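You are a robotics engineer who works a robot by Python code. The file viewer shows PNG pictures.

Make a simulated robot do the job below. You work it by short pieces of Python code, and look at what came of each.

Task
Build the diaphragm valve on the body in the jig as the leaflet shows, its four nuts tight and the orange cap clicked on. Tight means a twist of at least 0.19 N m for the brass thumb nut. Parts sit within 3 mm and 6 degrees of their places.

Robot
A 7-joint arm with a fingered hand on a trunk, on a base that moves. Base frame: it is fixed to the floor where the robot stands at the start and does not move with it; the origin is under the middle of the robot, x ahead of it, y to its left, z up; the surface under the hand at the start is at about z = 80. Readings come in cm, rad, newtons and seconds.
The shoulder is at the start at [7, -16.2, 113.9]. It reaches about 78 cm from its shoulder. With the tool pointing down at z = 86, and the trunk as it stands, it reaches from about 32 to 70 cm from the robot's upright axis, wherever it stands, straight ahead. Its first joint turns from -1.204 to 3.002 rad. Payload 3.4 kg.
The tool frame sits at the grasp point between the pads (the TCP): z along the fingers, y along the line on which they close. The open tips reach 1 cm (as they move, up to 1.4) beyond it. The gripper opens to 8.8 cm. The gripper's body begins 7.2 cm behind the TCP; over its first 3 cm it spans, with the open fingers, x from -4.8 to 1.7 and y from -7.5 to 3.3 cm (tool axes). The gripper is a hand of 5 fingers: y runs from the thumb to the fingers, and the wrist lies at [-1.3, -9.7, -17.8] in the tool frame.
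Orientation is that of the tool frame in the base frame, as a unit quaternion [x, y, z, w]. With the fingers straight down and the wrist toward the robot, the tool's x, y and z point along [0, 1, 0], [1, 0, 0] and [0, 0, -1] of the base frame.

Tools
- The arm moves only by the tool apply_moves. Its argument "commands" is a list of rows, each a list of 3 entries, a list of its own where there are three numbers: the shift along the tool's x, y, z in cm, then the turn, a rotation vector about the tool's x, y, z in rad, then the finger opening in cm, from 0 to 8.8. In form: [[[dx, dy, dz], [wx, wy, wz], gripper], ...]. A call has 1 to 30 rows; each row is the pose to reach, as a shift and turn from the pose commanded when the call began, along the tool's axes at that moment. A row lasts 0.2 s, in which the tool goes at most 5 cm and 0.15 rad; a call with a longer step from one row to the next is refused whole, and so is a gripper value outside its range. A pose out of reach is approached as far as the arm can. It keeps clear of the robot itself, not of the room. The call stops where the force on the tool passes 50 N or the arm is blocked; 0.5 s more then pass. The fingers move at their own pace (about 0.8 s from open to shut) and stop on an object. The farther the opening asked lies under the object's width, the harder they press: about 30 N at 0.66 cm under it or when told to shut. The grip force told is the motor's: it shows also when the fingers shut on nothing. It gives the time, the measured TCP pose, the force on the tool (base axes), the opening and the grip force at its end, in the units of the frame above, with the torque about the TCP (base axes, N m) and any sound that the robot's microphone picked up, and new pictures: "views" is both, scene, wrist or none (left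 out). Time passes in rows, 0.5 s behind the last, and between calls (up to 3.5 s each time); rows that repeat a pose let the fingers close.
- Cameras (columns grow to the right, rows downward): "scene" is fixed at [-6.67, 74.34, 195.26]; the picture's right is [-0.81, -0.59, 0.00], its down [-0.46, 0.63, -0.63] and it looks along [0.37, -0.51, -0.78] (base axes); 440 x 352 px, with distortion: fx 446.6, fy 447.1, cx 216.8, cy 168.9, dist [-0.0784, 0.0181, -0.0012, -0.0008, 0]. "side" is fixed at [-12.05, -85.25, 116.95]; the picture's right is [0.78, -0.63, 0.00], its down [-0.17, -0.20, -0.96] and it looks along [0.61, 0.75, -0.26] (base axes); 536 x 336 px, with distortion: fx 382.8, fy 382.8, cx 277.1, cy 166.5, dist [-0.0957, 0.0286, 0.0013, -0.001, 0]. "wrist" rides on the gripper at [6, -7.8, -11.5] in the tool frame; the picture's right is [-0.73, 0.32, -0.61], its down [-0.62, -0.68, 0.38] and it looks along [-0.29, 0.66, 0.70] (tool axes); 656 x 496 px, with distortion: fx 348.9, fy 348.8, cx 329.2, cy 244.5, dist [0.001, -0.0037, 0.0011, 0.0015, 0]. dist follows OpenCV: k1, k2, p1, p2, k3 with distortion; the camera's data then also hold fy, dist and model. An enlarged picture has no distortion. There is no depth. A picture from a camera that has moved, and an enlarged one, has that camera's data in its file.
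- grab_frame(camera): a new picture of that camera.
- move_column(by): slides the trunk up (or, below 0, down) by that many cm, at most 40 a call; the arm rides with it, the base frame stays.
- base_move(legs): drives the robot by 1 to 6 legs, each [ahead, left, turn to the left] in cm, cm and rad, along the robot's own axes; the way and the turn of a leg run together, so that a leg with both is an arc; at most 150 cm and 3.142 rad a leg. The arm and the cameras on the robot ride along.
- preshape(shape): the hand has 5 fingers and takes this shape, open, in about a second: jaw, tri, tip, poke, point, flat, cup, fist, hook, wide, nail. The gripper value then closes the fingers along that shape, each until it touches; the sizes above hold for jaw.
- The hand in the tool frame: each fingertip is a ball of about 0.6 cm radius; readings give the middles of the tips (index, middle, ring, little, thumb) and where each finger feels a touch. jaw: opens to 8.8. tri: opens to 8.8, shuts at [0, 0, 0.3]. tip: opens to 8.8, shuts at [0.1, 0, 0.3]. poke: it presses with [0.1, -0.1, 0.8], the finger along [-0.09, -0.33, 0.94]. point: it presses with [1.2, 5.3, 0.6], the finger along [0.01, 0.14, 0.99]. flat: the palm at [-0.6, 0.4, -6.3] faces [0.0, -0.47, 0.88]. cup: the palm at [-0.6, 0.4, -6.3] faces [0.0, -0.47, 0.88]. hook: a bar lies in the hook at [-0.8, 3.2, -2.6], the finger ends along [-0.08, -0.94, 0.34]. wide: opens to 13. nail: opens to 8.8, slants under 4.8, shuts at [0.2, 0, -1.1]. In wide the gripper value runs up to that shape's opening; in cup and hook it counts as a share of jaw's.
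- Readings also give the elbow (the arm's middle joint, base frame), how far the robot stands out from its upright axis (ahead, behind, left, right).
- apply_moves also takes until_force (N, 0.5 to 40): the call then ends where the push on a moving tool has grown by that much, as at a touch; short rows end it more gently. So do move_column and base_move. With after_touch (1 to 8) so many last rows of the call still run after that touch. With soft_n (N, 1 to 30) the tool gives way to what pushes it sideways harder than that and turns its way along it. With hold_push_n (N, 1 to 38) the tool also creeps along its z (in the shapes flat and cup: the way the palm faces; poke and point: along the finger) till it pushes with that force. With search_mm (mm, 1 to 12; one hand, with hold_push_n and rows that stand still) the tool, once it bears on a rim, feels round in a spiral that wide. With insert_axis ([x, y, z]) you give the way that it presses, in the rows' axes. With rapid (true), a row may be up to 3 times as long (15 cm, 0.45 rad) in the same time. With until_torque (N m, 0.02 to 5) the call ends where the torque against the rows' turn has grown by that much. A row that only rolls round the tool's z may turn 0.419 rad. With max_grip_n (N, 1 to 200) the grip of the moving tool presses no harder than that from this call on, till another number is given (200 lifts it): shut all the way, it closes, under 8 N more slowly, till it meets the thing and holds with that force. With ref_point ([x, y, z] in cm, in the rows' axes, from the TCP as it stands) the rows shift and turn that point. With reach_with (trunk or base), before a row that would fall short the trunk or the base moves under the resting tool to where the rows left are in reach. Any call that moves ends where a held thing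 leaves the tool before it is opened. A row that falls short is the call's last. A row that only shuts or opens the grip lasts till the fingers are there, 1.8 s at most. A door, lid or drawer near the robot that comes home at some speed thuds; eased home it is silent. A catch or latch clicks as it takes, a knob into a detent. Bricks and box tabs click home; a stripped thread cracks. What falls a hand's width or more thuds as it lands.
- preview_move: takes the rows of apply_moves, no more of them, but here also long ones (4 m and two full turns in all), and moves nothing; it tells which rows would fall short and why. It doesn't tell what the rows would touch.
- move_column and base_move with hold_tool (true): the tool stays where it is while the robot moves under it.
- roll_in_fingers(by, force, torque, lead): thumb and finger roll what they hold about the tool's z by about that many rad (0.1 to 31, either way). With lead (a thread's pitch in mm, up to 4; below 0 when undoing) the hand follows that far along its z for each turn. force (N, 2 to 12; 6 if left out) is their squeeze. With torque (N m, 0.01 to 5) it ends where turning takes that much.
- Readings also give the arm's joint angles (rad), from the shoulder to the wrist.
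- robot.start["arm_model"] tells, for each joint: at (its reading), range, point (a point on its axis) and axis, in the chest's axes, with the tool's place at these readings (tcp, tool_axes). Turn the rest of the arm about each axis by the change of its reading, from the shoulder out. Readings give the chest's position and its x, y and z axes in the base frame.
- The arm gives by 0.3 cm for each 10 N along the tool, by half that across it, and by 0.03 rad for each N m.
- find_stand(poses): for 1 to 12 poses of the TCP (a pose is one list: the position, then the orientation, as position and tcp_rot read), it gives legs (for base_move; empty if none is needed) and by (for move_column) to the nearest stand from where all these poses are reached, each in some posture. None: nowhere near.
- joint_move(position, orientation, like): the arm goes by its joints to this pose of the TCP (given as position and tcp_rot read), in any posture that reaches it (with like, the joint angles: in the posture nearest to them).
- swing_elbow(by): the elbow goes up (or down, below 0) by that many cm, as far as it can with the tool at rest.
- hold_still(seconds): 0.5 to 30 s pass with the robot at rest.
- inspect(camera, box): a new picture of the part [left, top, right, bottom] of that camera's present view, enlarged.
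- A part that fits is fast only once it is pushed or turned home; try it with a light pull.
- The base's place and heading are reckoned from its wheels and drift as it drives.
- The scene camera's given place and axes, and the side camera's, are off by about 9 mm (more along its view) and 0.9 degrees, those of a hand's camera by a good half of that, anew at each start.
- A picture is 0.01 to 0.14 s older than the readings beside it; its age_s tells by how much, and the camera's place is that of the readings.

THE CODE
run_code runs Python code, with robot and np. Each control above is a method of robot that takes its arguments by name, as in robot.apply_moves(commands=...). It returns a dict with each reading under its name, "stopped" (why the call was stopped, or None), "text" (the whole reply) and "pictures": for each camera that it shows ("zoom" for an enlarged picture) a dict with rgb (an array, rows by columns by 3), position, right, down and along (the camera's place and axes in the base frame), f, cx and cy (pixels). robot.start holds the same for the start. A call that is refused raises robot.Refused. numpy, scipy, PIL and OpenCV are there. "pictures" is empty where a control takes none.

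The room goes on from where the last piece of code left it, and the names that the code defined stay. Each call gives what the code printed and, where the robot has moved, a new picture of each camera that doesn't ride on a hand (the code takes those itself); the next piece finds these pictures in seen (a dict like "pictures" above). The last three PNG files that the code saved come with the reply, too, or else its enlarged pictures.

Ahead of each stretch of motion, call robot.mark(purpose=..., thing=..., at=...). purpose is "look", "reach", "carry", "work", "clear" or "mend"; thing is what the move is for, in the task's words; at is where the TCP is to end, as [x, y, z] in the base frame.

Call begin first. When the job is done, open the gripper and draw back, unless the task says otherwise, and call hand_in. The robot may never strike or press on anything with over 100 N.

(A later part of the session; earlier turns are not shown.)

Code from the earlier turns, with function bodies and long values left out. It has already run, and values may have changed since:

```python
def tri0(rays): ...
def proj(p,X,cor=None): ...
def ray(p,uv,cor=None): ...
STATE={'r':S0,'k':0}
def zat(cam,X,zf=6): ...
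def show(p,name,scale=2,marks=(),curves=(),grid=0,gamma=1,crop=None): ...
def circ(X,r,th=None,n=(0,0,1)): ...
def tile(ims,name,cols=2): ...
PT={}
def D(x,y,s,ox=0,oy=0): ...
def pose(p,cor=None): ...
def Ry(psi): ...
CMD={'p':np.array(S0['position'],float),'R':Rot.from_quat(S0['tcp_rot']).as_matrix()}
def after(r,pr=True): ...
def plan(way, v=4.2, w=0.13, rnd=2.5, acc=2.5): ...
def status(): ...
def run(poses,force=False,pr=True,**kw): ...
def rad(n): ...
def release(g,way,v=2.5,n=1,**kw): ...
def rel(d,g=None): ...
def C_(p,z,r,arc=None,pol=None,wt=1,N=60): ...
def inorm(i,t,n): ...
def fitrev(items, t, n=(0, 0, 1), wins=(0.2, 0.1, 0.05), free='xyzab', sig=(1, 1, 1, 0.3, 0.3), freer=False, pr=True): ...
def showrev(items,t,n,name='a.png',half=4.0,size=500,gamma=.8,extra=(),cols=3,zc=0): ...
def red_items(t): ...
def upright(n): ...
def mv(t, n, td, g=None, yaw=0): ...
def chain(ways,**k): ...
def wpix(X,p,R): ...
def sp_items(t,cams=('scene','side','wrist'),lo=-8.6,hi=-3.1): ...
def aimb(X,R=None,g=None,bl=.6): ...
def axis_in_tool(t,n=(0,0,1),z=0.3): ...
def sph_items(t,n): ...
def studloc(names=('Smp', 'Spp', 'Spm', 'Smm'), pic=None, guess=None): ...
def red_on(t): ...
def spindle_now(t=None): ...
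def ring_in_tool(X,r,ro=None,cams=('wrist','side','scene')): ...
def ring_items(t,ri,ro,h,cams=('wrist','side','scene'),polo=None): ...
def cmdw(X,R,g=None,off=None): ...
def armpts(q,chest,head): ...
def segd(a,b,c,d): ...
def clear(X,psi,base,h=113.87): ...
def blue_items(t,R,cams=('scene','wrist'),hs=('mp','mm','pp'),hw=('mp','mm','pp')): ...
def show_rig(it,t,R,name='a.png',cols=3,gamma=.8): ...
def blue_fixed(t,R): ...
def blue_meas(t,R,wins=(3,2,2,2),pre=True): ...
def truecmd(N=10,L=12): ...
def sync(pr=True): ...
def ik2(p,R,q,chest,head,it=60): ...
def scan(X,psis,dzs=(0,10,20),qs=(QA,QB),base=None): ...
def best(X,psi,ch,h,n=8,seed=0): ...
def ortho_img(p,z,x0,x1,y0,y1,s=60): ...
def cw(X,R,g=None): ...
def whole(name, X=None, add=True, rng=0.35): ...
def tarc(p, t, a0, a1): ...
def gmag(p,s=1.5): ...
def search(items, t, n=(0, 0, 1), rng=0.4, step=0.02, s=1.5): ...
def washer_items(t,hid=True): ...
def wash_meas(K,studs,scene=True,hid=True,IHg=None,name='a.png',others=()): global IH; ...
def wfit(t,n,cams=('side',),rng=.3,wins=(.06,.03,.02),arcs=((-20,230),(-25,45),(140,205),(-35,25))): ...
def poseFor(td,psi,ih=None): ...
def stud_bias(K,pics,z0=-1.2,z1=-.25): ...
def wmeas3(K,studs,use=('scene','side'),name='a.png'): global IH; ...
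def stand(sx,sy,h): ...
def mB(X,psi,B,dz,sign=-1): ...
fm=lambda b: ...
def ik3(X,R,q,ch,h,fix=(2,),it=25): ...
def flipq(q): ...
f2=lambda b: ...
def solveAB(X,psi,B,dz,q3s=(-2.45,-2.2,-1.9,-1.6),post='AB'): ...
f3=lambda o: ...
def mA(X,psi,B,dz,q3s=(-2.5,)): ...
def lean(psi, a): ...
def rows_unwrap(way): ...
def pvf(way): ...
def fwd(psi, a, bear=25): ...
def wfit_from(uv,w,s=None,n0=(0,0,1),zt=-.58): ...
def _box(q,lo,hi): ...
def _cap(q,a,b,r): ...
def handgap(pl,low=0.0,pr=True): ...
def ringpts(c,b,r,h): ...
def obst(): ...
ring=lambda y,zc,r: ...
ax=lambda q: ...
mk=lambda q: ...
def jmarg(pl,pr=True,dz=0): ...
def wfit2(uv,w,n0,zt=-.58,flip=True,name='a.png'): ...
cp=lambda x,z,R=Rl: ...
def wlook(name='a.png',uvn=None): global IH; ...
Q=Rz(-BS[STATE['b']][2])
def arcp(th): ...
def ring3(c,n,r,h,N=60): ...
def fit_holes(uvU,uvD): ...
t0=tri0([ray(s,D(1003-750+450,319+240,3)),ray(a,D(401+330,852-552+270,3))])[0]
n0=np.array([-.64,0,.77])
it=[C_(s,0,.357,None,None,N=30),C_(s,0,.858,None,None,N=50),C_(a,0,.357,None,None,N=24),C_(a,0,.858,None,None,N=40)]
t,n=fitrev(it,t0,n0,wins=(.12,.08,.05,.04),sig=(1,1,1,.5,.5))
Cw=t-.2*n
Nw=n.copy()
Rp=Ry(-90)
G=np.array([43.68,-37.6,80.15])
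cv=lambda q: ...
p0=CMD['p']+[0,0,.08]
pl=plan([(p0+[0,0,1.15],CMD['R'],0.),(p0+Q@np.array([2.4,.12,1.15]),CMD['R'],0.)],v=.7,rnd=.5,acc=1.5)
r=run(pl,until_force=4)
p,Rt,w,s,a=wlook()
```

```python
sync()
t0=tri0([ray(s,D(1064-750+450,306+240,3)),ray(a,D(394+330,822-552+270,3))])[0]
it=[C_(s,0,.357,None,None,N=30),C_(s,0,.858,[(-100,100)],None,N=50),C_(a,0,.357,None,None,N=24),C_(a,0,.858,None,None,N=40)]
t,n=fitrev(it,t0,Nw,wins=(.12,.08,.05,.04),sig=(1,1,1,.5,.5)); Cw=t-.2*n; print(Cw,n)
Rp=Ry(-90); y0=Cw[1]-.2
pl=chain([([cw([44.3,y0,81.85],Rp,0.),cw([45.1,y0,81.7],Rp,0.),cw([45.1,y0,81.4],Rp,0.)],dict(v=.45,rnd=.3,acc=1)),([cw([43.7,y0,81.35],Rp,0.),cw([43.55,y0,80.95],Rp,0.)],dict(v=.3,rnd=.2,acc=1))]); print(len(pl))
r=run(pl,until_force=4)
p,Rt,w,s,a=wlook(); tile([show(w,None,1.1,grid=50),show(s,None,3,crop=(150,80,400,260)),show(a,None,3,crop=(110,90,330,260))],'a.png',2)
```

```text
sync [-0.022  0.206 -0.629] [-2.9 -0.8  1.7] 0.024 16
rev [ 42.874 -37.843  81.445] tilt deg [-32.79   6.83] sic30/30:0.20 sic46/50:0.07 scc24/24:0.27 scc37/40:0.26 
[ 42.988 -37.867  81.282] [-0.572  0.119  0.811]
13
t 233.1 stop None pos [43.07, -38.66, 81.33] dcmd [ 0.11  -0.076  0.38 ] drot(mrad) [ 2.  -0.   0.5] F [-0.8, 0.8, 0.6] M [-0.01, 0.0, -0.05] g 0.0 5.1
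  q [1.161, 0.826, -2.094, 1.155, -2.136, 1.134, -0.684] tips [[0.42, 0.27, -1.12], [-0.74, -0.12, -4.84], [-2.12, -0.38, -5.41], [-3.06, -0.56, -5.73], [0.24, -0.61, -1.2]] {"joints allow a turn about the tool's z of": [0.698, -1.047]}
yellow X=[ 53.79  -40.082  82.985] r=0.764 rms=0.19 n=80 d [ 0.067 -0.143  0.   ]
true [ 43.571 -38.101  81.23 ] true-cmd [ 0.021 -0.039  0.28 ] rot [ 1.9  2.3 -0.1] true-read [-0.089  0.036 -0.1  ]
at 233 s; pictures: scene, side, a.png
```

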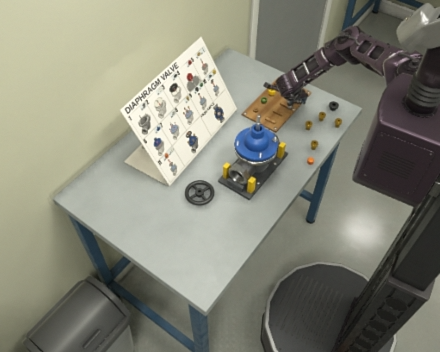

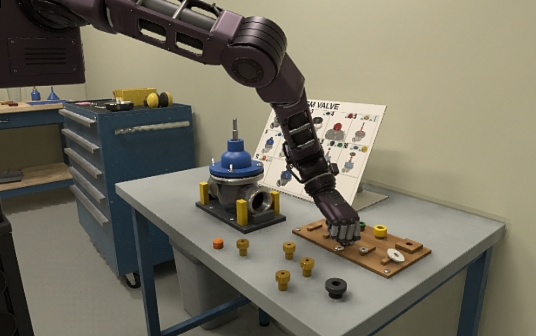

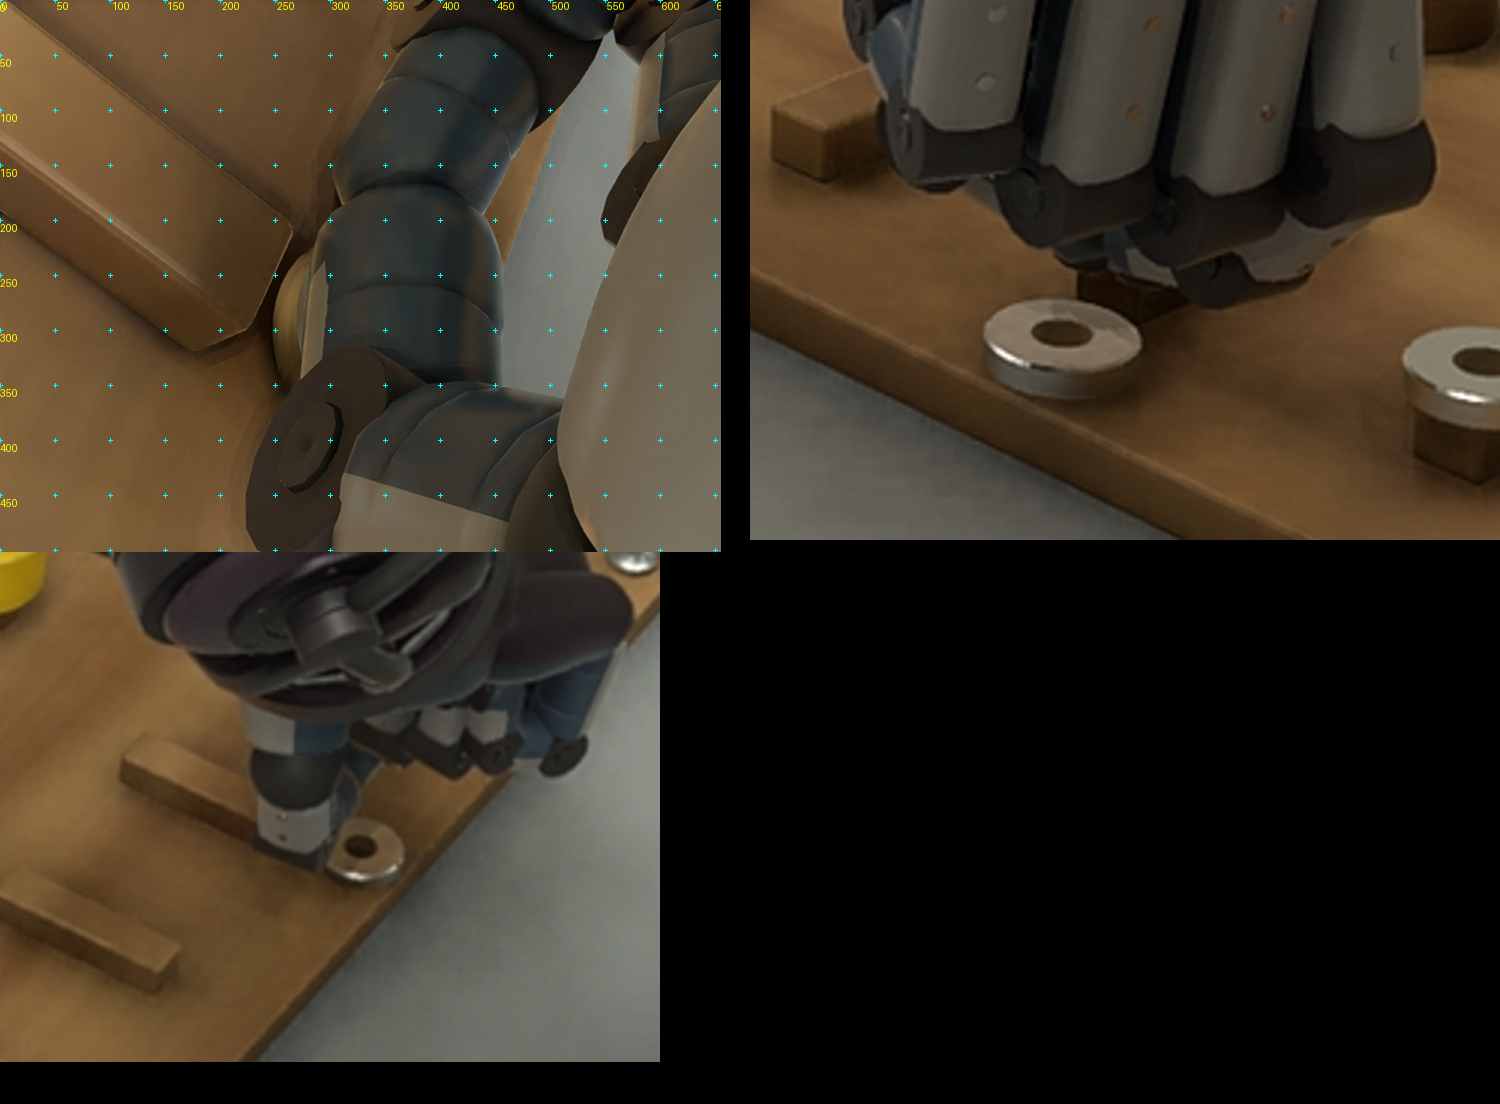

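```python
t0=tri0([ray(s,D(1062-750+450,333+240,3)),ray(a,D(361+330,846-552+270,3))])[0]
it=[C_(s,0,.357,None,None,N=30),C_(s,0,.858,None,None,N=50),C_(a,0,.357,None,None,N=24)]
t,n=fitrev(it,t0,(0,0,1),wins=(.1,.06,.04),sig=(1,1,1,.1,.1)); W=t.copy(); W[2]=81.03
G=W-Rp[:,0]*.24+Rp[:,1]*.1; G[2]=80.0
robot.mark(purpose='mend',thing='dropped steel washer (lay it on the rib)',at=np.round(G+[0,0,.35],1).tolist())
pl=chain([([cw(G+[0,0,1.2],Rp,2.8)],dict(v=.4,acc=1))]); pl+=[pl[-1]]+[cw(G+[0,0,z],Rp,2.8) for z in (.9,.6,.3,0)]
r=run(pl,until_force=3)
c=(CMD['p'].copy(),CMD['R'],2.8); r=run([c]*2,hold_push_n=3)
p,Rt,w,s,a=wlook(); PT['wd']=W.copy(); f=whole('wd',add=False); print('in tool',Rt.T@(f['X']-p))
tile([show(w,None,1.1,marks=[proj(w,f['X'])]),show(s,None,3,crop=(150,80,400,260))],'a.png',2)
```

```text
rev [ 43.045 -37.922  81.026] tilt deg [ 0.17 -1.04] sic30/30:0.25 sic38/50:0.20 scc24/24:0.19 
t 234.9 stop None pos [42.08, -38.65, 80.39] dcmd [-0.136 -0.115  0.39 ] drot(mrad) [ 2.  -0.   0.5] F [0.0, -0.6, 1.2] M [0.0, -0.01, -0.03] g 2.76 0.0
  q [1.136, 0.826, -2.096, 1.159, -2.15, 1.121, -0.66] tips [[0.06, 2.0, -1.03], [-0.72, -0.35, -3.86], [-2.07, -0.58, -4.57], [-3.18, -0.69, -5.17], [0.25, -2.08, -1.1]] {'touch': [[0.37, 1.69, -0.4], None, None, None, None], "joints allow a turn about the tool's z of": [0.698, -0.873]}
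t 235.4 stop None pos [42.08, -38.65, 80.37] dcmd [-0.1   0.13 -0.15] drot(mrad) [0. 0. 0.] F [0.4, -0.3, 2.4] M [-0.03, -0.02, -0.01] g 2.79 0.0
  q [1.136, 0.824, -2.096, 1.157, -2.15, 1.121, -0.66] tips [[0.13, 2.02, -1.08], [-0.72, -0.35, -3.86], [-2.07, -0.58, -4.57], [-3.18, -0.69, -5.17], [0.25, -2.08, -1.1]] {'mean force': [0.4, -0.61, 1.47], 'touch': [[0.39, 1.67, -0.46], None, None, None, None], "joints allow a turn about the tool's z of": [0.698, -0.873]}
yellow X=[ 53.661 -39.88   82.987] r=0.758 rms=0.19 n=80 d [-0.063  0.06   0.   ]
true [ 42.74  -38.045  80.325] true-cmd [-0.033  0.223 -0.195] rot [-0.8  1.  -1.6] true-read [ 0.068  0.094 -0.045]
wd X=[ 42.993 -37.921  81.03 ] r=0.356 rms=0.35 n=80 d [-0.052  0.     0.   ]
in tool [ 0.252 -0.125 -0.705]
at 235 s; pictures: scene, side, a.png
```

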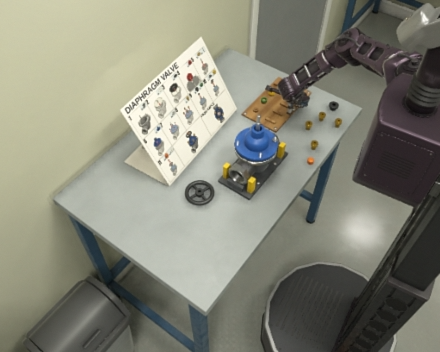

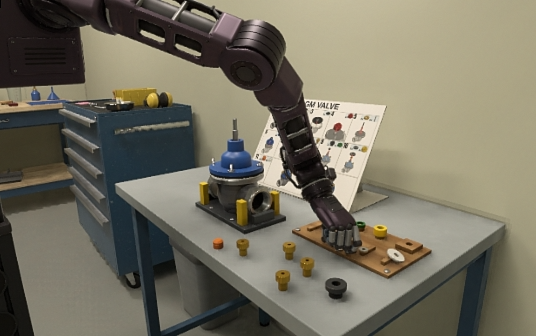

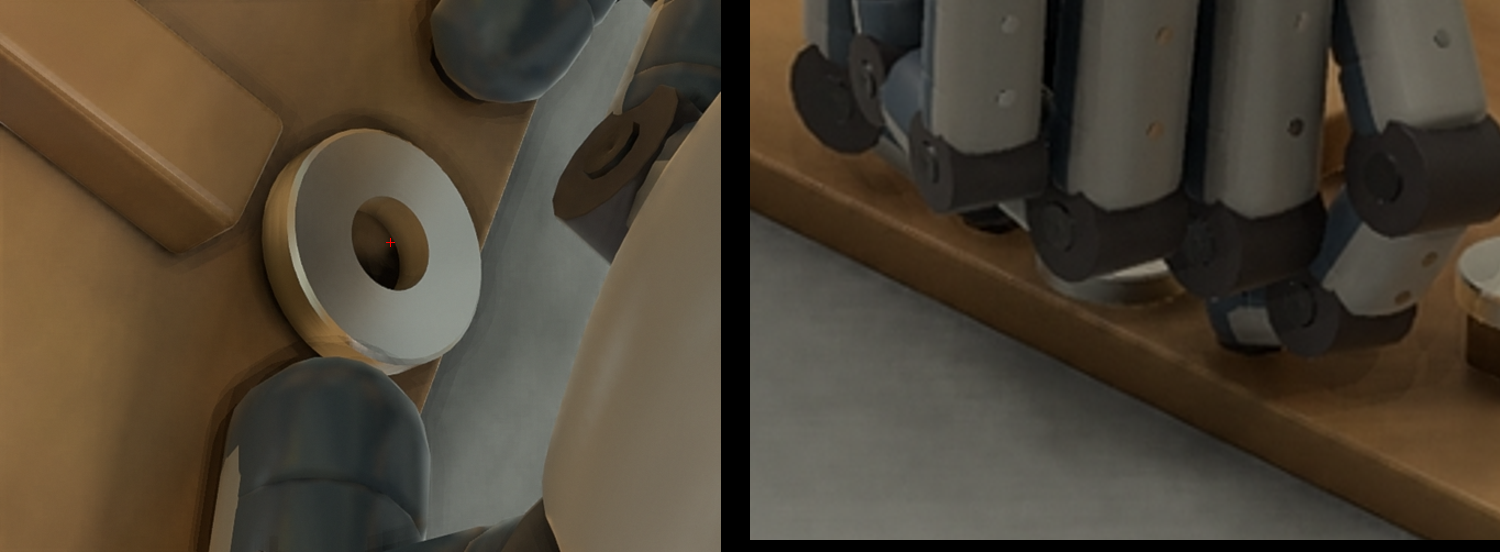

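```python
c=(CMD['p'].copy(),CMD['R'],0.); r=run([c]*3,hold_push_n=3,max_grip_n=5)
sync(); p0=CMD['p'].copy()
G=np.array([46.3,-37.38,81.85])-Rp@np.array([.25,-.2,-.55])
r=run(plan([(p0+[0,0,1.6],CMD['R'],0.),cw(G+[0,0,.6],Rp,0.)],v=.9,rnd=.6,acc=1.5))
assert r['stopped'] is None and r['grip_width']>.7
tp=np.array(r['fingertips']); ym=(tp[0,1]+tp[4,1])/2; print(ym)
G=np.array([46.3,-37.38,81.85])-Rp@np.array([.25,ym,-.55])
r=run([cw(G+[0,0,z],Rp,0.) for z in (.35,.1,-.1)],until_force=2)
p,Rt,w,s,a=wlook(); tile([show(w,None,1.1,grid=50),show(s,None,3,crop=(150,80,400,260))],'a.png',2)
```

```text
t 237.3 stop None pos [42.19, -38.5, 80.27] dcmd [-0.1   0.13 -0.15] drot(mrad) [0. 0. 0.] F [0.3, -1.3, 2.3] M [0.01, -0.03, -0.03] g 1.25 5.1
  q [1.134, 0.822, -2.094, 1.154, -2.15, 1.119, -0.658] tips [[0.29, 1.09, -1.08], [-0.7, -0.32, -4.78], [-2.18, -0.59, -5.17], [-2.98, -0.72, -5.73], [0.16, -1.34, -1.16]] {'mean force': [-0.35, -0.56, 2.23], 'touch': [[0.23, 0.77, -0.76], None, None, None, [0.06, -1.02, -0.82]], "joints allow a turn about the tool's z of": [0.698, -0.873]}
sync [-0.079  0.084 -0.263] [ 0.8  3.3 -0.3] 0.022 16
t 239.1 stop None pos [45.28, -38.03, 81.89] dcmd [-0.184  0.096 -0.01 ] drot(mrad) [2.  2.  0.5] F [-0.3, -0.4, -0.2] M [-0.01, -0.04, 0.01] g 1.19 4.9
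  q [1.164, 0.77, -2.065, 1.051, -2.089, 1.14, -0.763] tips [[0.34, 0.89, -1.1], [-0.6, -0.27, -4.75], [-2.13, -0.53, -5.37], [-3.13, -0.54, -5.77], [0.16, -1.34, -1.16]] {'touch': [[0.07, 0.73, -0.61], None, None, None, [0.08, -0.96, -0.58]], "joints allow a turn about the tool's z of": [0.524, -2.443]}
-0.22500000000000003
t 240.2 stop None pos [45.41, -38.1, 81.4] dcmd [-0.054  0.051  0.2  ] drot(mrad) [ 2.  -0.   0.5] F [0.0, 0.2, 1.8] M [-0.01, -0.03, 0.03] g 1.13 4.7
  q [1.145, 0.752, -2.061, 1.011, -2.084, 1.122, -0.771] tips [[0.13, 1.0, -0.97], [-0.6, -0.27, -4.75], [-2.11, -0.35, -5.35], [-3.13, -0.54, -5.77], [0.25, -1.44, -1.13]] {'touch': [[0.09, 0.6, -0.57], None, None, None, [0.15, -1.0, -0.59]], "joints allow a turn about the tool's z of": [0.524, -2.443]}
green X=[ 53.829 -34.475  82.238] r=0.757 rms=0.24 n=80 d [ 0.107 -0.042  0.   ]
yellow X=[ 53.836 -40.046  82.986] r=0.768 rms=0.16 n=80 d [ 0.112 -0.106  0.   ]
true [ 45.958 -37.574  81.24 ] true-cmd [-0.087  0.03   0.04 ] rot [ 2.5  1.9 -1.1] true-read [-0.033 -0.021 -0.16 ]
at 240 s; pictures: scene, side, a.png
```

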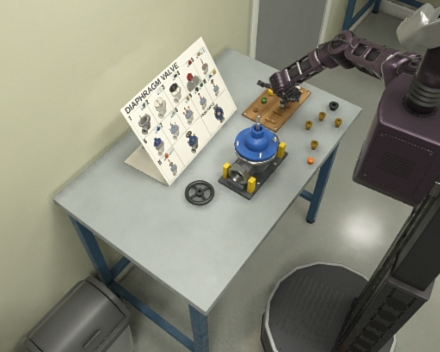

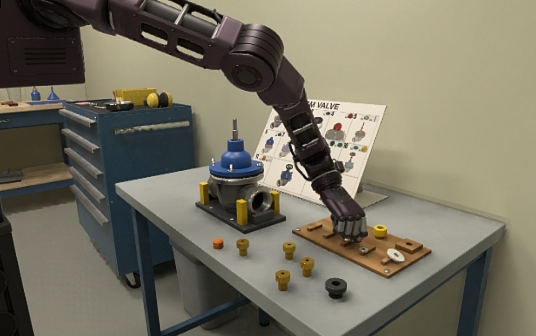

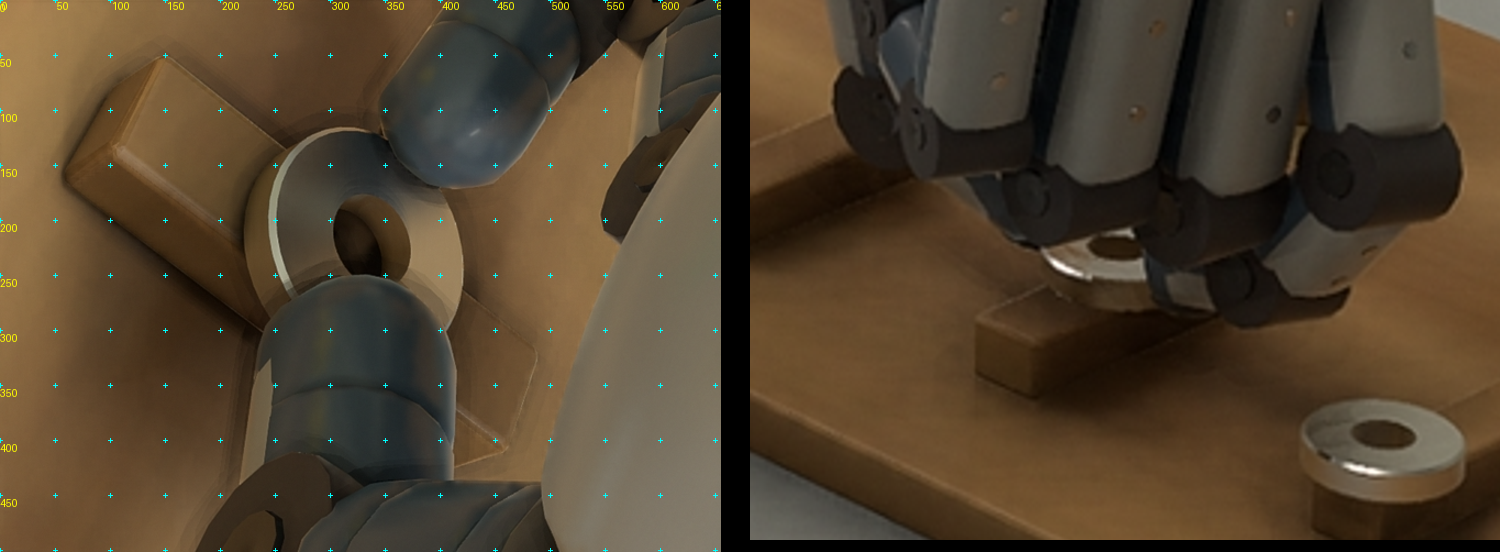

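```python
p0=CMD['p'].copy()
release(2.8,[(p0+[0,0,3.9],CMD['R'],2.8)],v=1.8)
after(robot.preshape(shape='tri')); CMD['g']=8.8; sync()
W=np.array([46.22,-37.37,81.84]); G=W-Rp@np.array([0.03,0.0,0]); G[2]=83.6
robot.mark(purpose='reach',thing='third steel washer',at=[46.2,-37.4,82.05])
pl=[cw(G+[0,0,1.4],Rp,6.5),cw(G+[0,0,1.0],Rp,4.5),cw(G+[0,0,.5],Rp,3.0),cw(G,Rp,3.0)]; r=run(pl)
PT['wd']=W.copy(); IH=(np.array([0,0,1.7]),np.array([0,0,-1.])); p,Rt,w,s,a=wlook(); f=whole('wd',add=False); print('in tool',Rt.T@(f['X']-p))
tile([show(w,None,1.1,marks=[proj(w,f['X'])]),show(s,None,3,crop=(150,60,400,240))],'a.png',2)
```

```text
t 242.2 stop None pos [45.65, -38.14, 85.23] dcmd [0.186 0.011 0.13 ] drot(mrad) [ 2.  -2.   0.5] F [-0.2, -0.4, -0.1] M [0.0, -0.03, 0.02] g 2.75 0.1
  q [1.244, 0.836, -2.063, 1.176, -2.103, 1.213, -0.757] tips [[0.24, 2.09, -1.08], [-0.72, -0.33, -3.99], [-2.16, -0.59, -4.59], [-3.13, -0.72, -5.21], [0.05, -2.1, -1.1]] {"joints allow a turn about the tool's z of": [0.698, -2.618]}
t 243.1 stop None pos [45.65, -38.14, 85.21] dcmd [0.186 0.011 0.11 ] drot(mrad) [ 4.  -0.  -3.5] F [-0.6, -0.6, -0.6] M [0.01, 0.02, -0.02] g 7.96 0.1
  q [1.244, 0.836, -2.063, 1.173, -2.103, 1.213, -0.759] tips [[0.68, 4.84, 0.16], [-0.67, 4.63, 0.39], [-2.16, -0.59, -4.59], [-3.13, -0.72, -5.21], [0.02, -4.91, 0.19]] 
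sync [-0.02  -0.077  0.049] [-0.4  0.1 -1.1] 0.013 16
t 252.7 stop None pos [45.6, -37.74, 83.6] dcmd [-0.011  0.179  0.   ] drot(mrad) [ 2.   2.  -1.5] F [0.0, 0.1, 0.2] M [-0.02, 0.02, 0.01] g 3.12 0.2
  q [1.206, 0.799, -2.058, 1.115, -2.098, 1.185, -0.757] tips [[0.76, 2.01, 0.28], [-0.77, 2.05, 0.3], [-2.09, -0.61, -4.7], [-3.13, -0.72, -5.21], [0.03, -2.26, 0.32]] {"joints allow a turn about the tool's z of": [0.698, -2.618]}
green X=[ 53.676 -34.393  82.241] r=0.710 rms=0.40 n=28 d [-0.046  0.037  0.   ]
yellow X=[ 53.677 -39.851  82.988] r=0.758 rms=0.14 n=80 d [-0.048  0.087  0.   ]
true [ 46.14  -37.12   83.612] true-cmd [-0.051  0.25   0.012] rot [2.  2.8 0. ] true-read [-0.039  0.072  0.012]
wd X=[ 46.249 -37.367  81.84 ] r=0.356 rms=0.42 n=80 d [0.029 0.003 0.   ]
in tool [0.114 0.25  1.771]
at 253 s; pictures: scene, side, a.png
```

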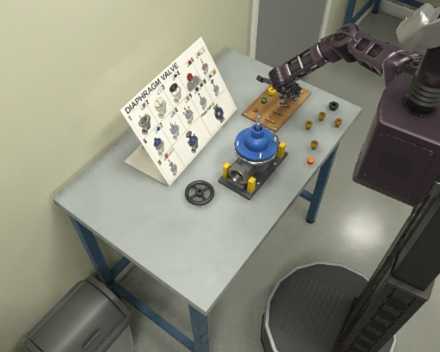

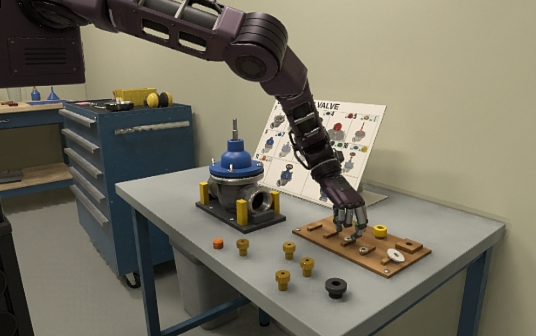

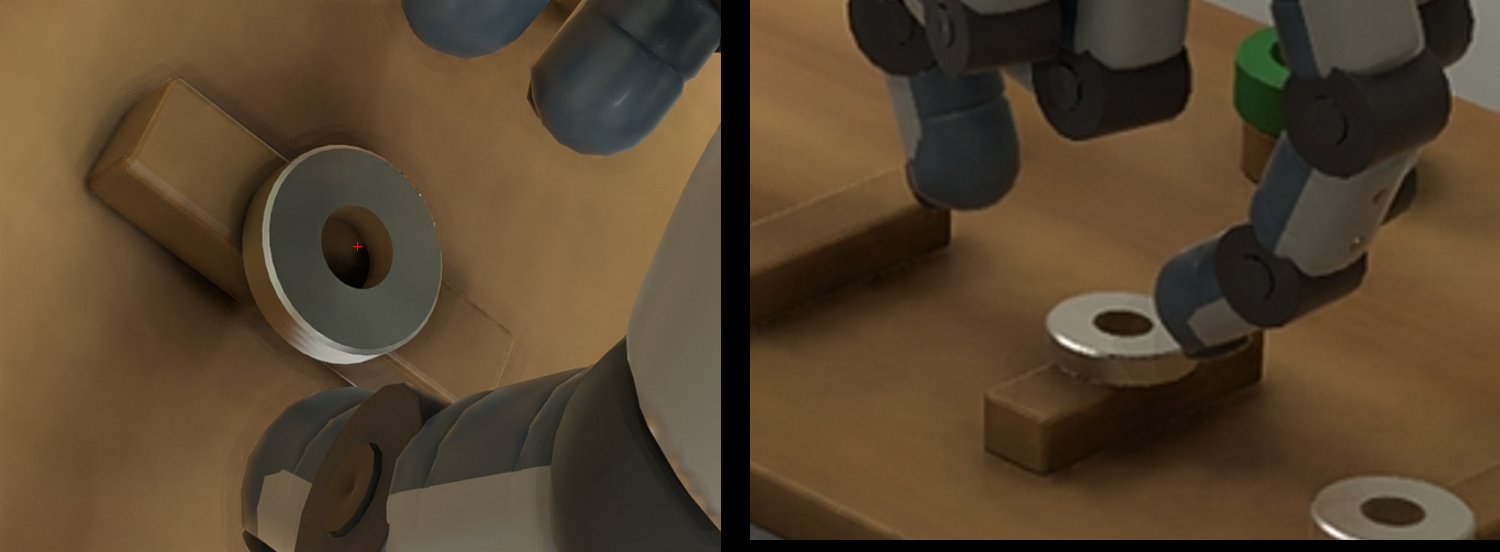

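```python
def sph(q,c,r,N=40):
    o,_=pose(q); d=(c-o)/np.linalg.norm(c-o); u=np.cross(d,[0,0,1]); u/=np.linalg.norm(u); v=np.cross(d,u); a=np.linspace(0,2*np.pi,N); return proj(q,c+r*(np.cos(a)[:,None]*u+np.sin(a)[:,None]*v))
tp=np.array(STATE['r']['fingertips']); T=[p+Rt@tp[i] for i in (0,1,4)]
w2_=zat('wrist',p,3); s2=zat('side',p,6); a2=zat('scene',p,6)
tile([show(w2_,None,1.2,curves=[sph(w2_,c,.6) for c in T],gamma=.7),show(s2,None,4.5,crop=(190,100,350,230),curves=[sph(s2,c,.6) for c in T],gamma=.7),show(a2,None,4.5,crop=(150,120,290,230),curves=[sph(a2,c,.6) for c in T],gamma=.7)],'a.png',2)
```

```text
at 253 s; pictures: a.png
```

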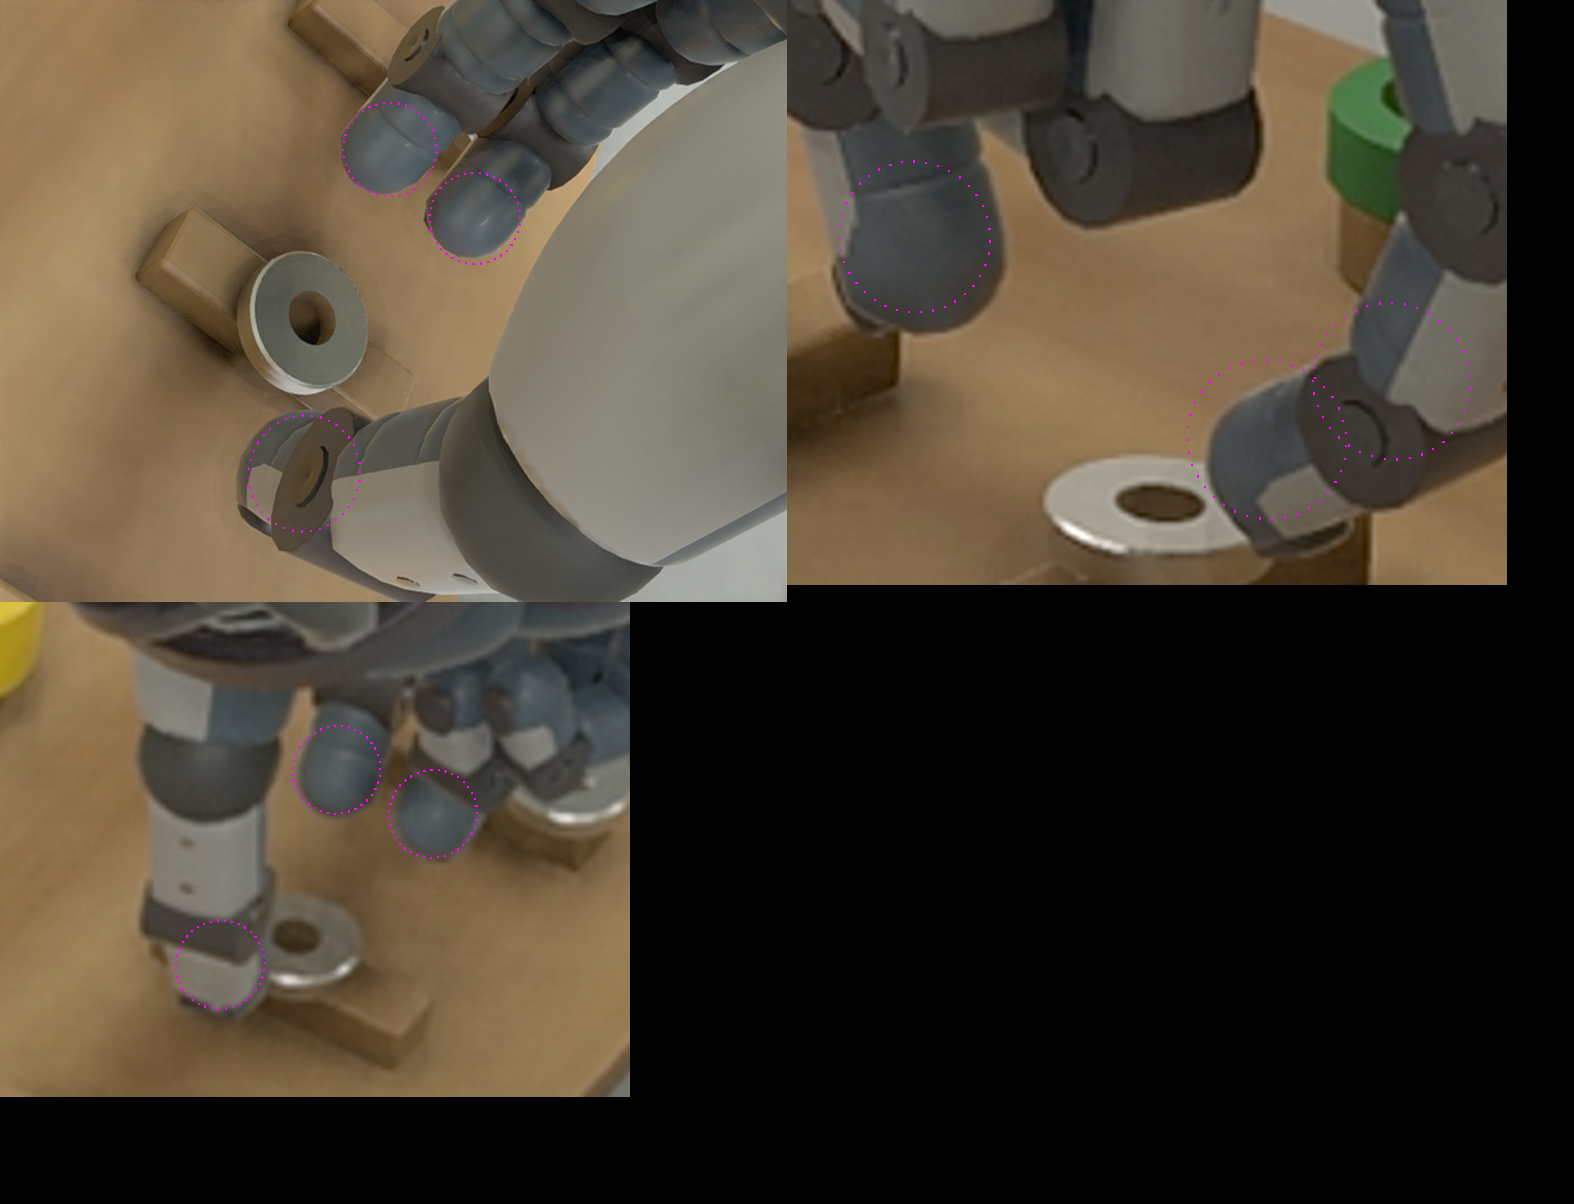

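```python
PT['wd']=f['X'].copy()
c=rel([.09,.2,1.55]); r=run(plan([c],v=.5,acc=1.3),until_force=3)
IH=(np.array([0,0,.24]),np.array([0,0,-1.])); p,Rt,w,s,a=wlook(); f=whole('wd',add=False); print('in tool',Rt.T@(f['X']-p))
tile([show(w,None,1.1,marks=[proj(w,f['X'])]),show(s,None,4.5,crop=(190,100,350,230),gamma=.7)],'a.png',2)
```

```text
t 253.9 stop None pos [45.64, -38.14, 81.89] dcmd [-0.058 -0.02  -0.16 ] drot(mrad) [ 0.   2.  -1.5] F [0.8, -0.3, -0.1] M [-0.01, -0.04, 0.0] g 3.04 0.1
  q [1.157, 0.759, -2.053, 1.025, -2.086, 1.14, -0.778] tips [[0.69, 2.1, 0.26], [-0.76, 1.98, 0.19], [-2.08, -0.59, -4.57], [-3.0, -0.62, -5.17], [-0.02, -2.19, 0.24]] {"joints allow a turn about the tool's z of": [0.524, -2.443]}
green X=[ 53.694 -34.466  82.238] r=0.755 rms=0.25 n=80 d [-0.028 -0.034  0.   ]
yellow X=[ 53.695 -40.027  82.986] r=0.765 rms=0.14 n=80 d [-0.03  -0.088  0.   ]
true [ 46.233 -37.473  81.817] true-cmd [-0.05   0.098 -0.233] rot [ 2.3  1.5 -2. ] true-read [ 0.008  0.119 -0.073]
wd X=[ 46.301 -37.374  81.84 ] r=0.356 rms=0.20 n=80 d [ 0.052 -0.007  0.   ]
in tool [ 0.067 -0.099 -0.023]
at 254 s; pictures: scene, side, a.png
```

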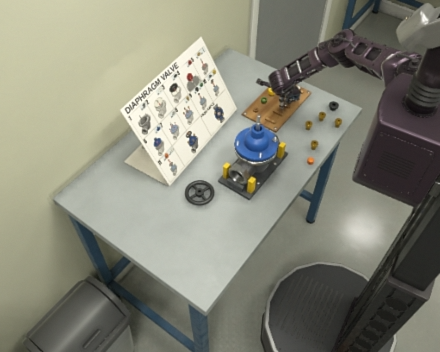

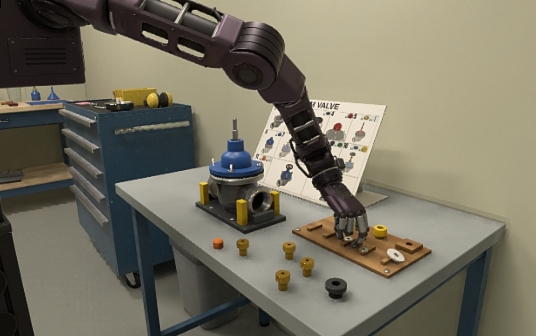

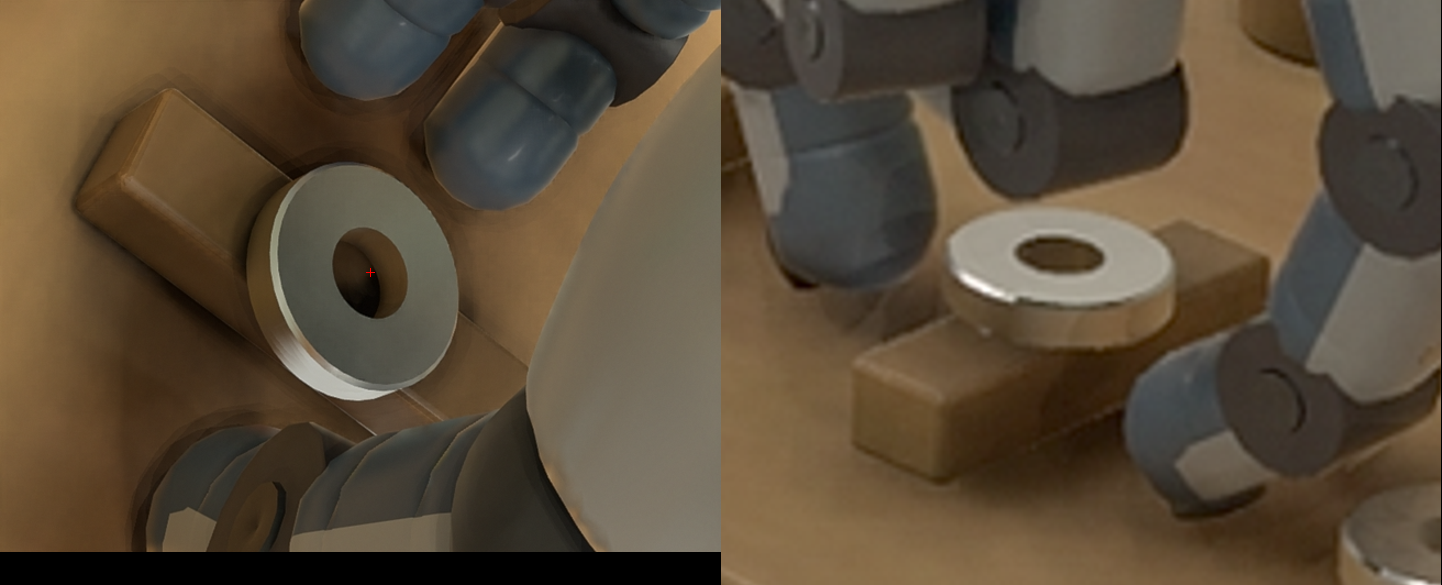

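```python
c=rel([.03,-.05,-.24]); r=run([c])
p,Rt,w,s,a=wlook(); f=whole('wd',add=False); print('in tool',Rt.T@(f['X']-p))
tp=np.array(STATE['r']['fingertips']); tp[[0,1,4],2]=.28; T=[p+Rt@(tp[i]+[0,0,.15]) for i in (0,1,4)]
tile([show(s,None,5.5,crop=(190,100,350,230),gamma=.7,curves=[sph(s,c,.6) for c in T]+[proj(s,circ(f['X'],.86,np.linspace(0,6.28,50)))]),show(a,None,5.5,crop=(150,120,280,230),gamma=.7,curves=[sph(a,c,.6) for c in T])],'a.png',2)
```

```text
t 254.5 stop None pos [45.65, -37.92, 82.15] dcmd [-0.079  0.15  -0.14 ] drot(mrad) [ 0.   0.  -1.5] F [-1.1, -0.5, 0.8] M [0.01, 0.02, -0.02] g 3.04 0.1
  q [1.164, 0.764, -2.053, 1.037, -2.089, 1.145, -0.777] tips [[0.69, 2.1, 0.26], [-0.76, 1.98, 0.19], [-2.08, -0.59, -4.57], [-3.0, -0.62, -5.17], [-0.02, -2.19, 0.24]] {"joints allow a turn about the tool's z of": [0.524, -2.443]}
green X=[ 53.73  -34.451  82.24 ] r=0.754 rms=0.23 n=80 d [ 0.01  -0.021  0.   ]
yellow X=[ 53.734 -40.003  82.988] r=0.765 rms=0.15 n=80 d [ 0.012 -0.065  0.   ]
true [ 46.281 -37.444  82.102] true-cmd [-0.032  0.077 -0.188] rot [ 1.2  2.3 -1.4] true-read [ 0.049 -0.072 -0.048]
wd X=[ 46.291 -37.381  81.84 ] r=0.356 rms=0.24 n=80 d [ 0.042 -0.014  0.   ]
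in tool [ 0.011 -0.063  0.262]
at 255 s; pictures: scene, side, a.png
```

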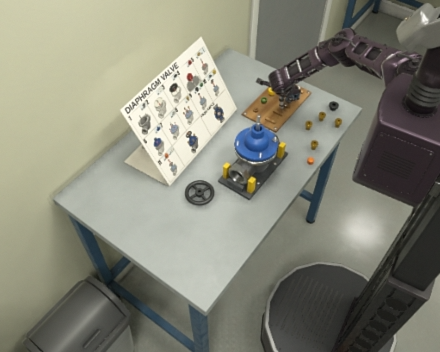

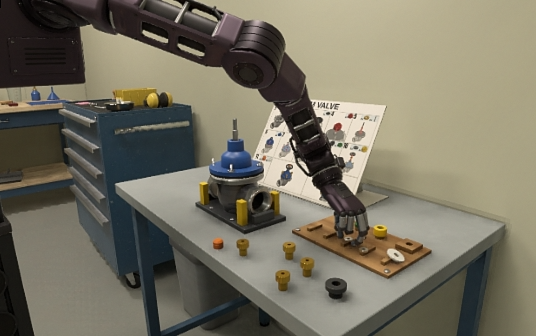

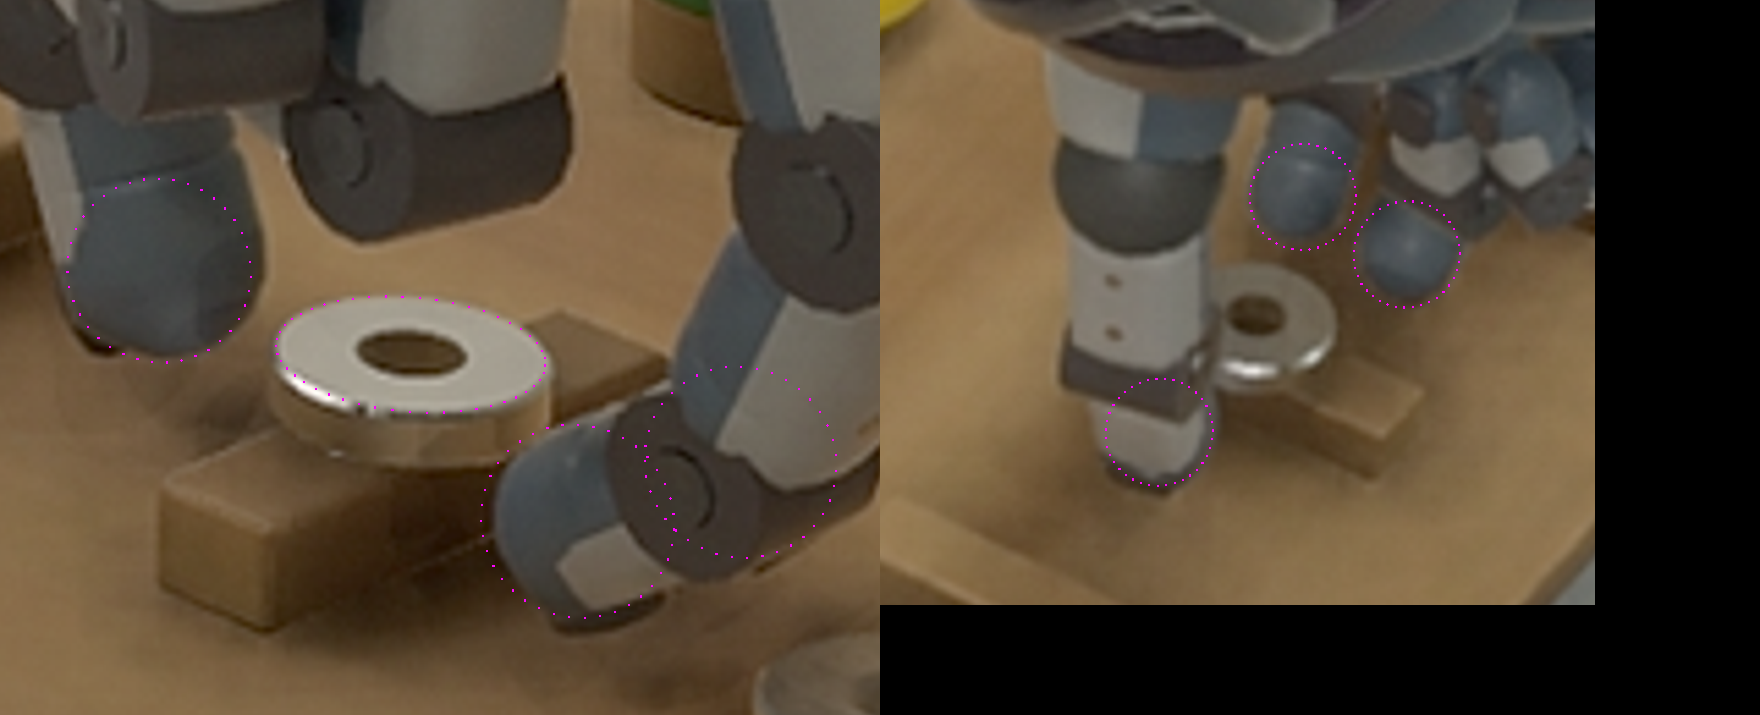

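```python
p0=CMD['p']-[0,0,.06]
r=run([(p0,CMD['R'],3.0),(p0,CMD['R'],0.),(p0,CMD['R'],0.),(p0,CMD['R'],0.)],max_grip_n=5)
def wtri(name='a.png',n0=None,t0=None,side=False):
    global IH
    p,Rt=status(); t=p+Rt@IH[0] if t0 is None else t0; n=Rt@IH[1] if n0 is None else n0; w=zat('wrist',t,6)
    it=[C_(w,0,.357,None,None,N=60),C_(w,0,.858,[tarc(w,t,-20,40),tarc(w,t,150,215)],None,N=60),C_(w,-.40,.89,[tarc(w,t,-35,15)],None,wt=.7,N=25)]
    t=search(it,t,n,rng=.2); t,n=fitrev(it,t,n,wins=(.05,.03,.02),sig=(1,1,.15,.2,.2)); showrev(it,t,n,name,half=2.2,size=600); IH=(Rt.T@(t-p),Rt.T@n); print('IH',IH); return t,n,it
IH=(np.array([0,-.03,.24]),np.array([0,0,-1.])); wlook(); wtri('a.png')
if r['grasp_force']>4 and r['grip_width']>1.1:
    robot.mark(purpose='carry',thing='third steel washer',at=[35.3,-2.2,96.1])
    r=run([(p0+[0,0,z],CMD['R'],0.) for z in (.2,.5,.9,1.3)]); wlook(); wtri('b.png')
```

```text
t 256.4 stop None pos [45.64, -37.92, 82.14] dcmd [-0.089  0.15  -0.09 ] drot(mrad) [ 0.   2.  -1.5] F [-0.2, 0.0, 0.0] M [0.01, -0.04, 0.02] g 1.15 4.9
  q [1.164, 0.764, -2.053, 1.037, -2.089, 1.145, -0.777] tips [[0.75, 1.22, 0.33], [-0.8, 1.06, 0.31], [-2.11, -0.58, -5.11], [-3.02, -0.75, -5.6], [-0.05, -1.21, 0.2]] {'mean force': [0.06, -0.13, 0.2], 'touch': [[0.32, 0.83, 0.36], [-0.44, 0.61, 0.27], None, None, [-0.04, -0.85, 0.24]], "joints allow a turn about the tool's z of": [0.524, -2.443]}
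green X=[ 53.736 -34.451  82.242] r=0.754 rms=0.23 n=80 d [ 0.017 -0.023  0.   ]
yellow X=[ 53.74  -40.001  82.989] r=0.764 rms=0.15 n=80 d [ 0.018 -0.064  0.   ]
true [ 46.268 -37.448  82.087] true-cmd [-0.045  0.073 -0.143] rot [ 1.3  2.8 -1.4] true-read [ 0.046 -0.076 -0.053]
true [ 46.268 -37.448  82.087] true-cmd [-0.045  0.073 -0.143] rot [ 1.3  2.8 -1.4] true-read [ 0.046 -0.076 -0.053]
rev [ 46.391 -37.559  81.854] tilt deg [ 0.32 -2.29] wrc58/60:0.05 wrc43/59:0.10 wrc17/25:0.39 
IH (array([0.124, 0.111, 0.233]), array([ 0.003,  0.039, -0.999]))
t 257.6 stop None pos [45.79, -38.04, 83.56] dcmd [0.061 0.03  0.03 ] drot(mrad) [ 2.  -0.  -1.5] F [0.4, 0.7, -0.5] M [0.01, 0.01, 0.0] g 1.15 4.5
  q [1.199, 0.794, -2.054, 1.098, -2.098, 1.178, -0.768] tips [[0.75, 1.22, 0.33], [-0.8, 1.06, 0.31], [-2.14, -0.37, -5.45], [-3.18, -0.57, -5.76], [-0.05, -1.21, 0.2]] {'touch': [[0.35, 0.89, 0.27], [-0.55, 0.69, 0.27], None, None, [-0.05, -0.8, 0.22]], "joints allow a turn about the tool's z of": [0.698, -2.618]}
green X=[ 53.756 -34.372  82.243] r=0.745 rms=0.19 n=80 d [0.038 0.056 0.   ]
yellow X=[ 53.76  -39.844  82.99 ] r=0.754 rms=0.15 n=80 d [0.039 0.093 0.   ]
true [ 46.281 -37.4    83.414] true-cmd [-0.029  0.122 -0.116] rot [ 1.9  2.8 -1. ] true-read [-0.09   0.092 -0.146]
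true [ 46.281 -37.4    83.414] true-cmd [-0.029  0.122 -0.116] rot [ 1.9  2.8 -1. ] true-read [-0.09   0.092 -0.146]
rev [ 46.407 -37.5    83.173] tilt deg [ 0.95 -1.27] wrc60/60:0.09 wrc43/59:0.06 wrc22/25:0.40 
IH (array([0.126, 0.101, 0.24 ]), array([ 0.014,  0.02 , -1.   ]))
at 258 s; pictures: scene, side, a.png, b.png
```

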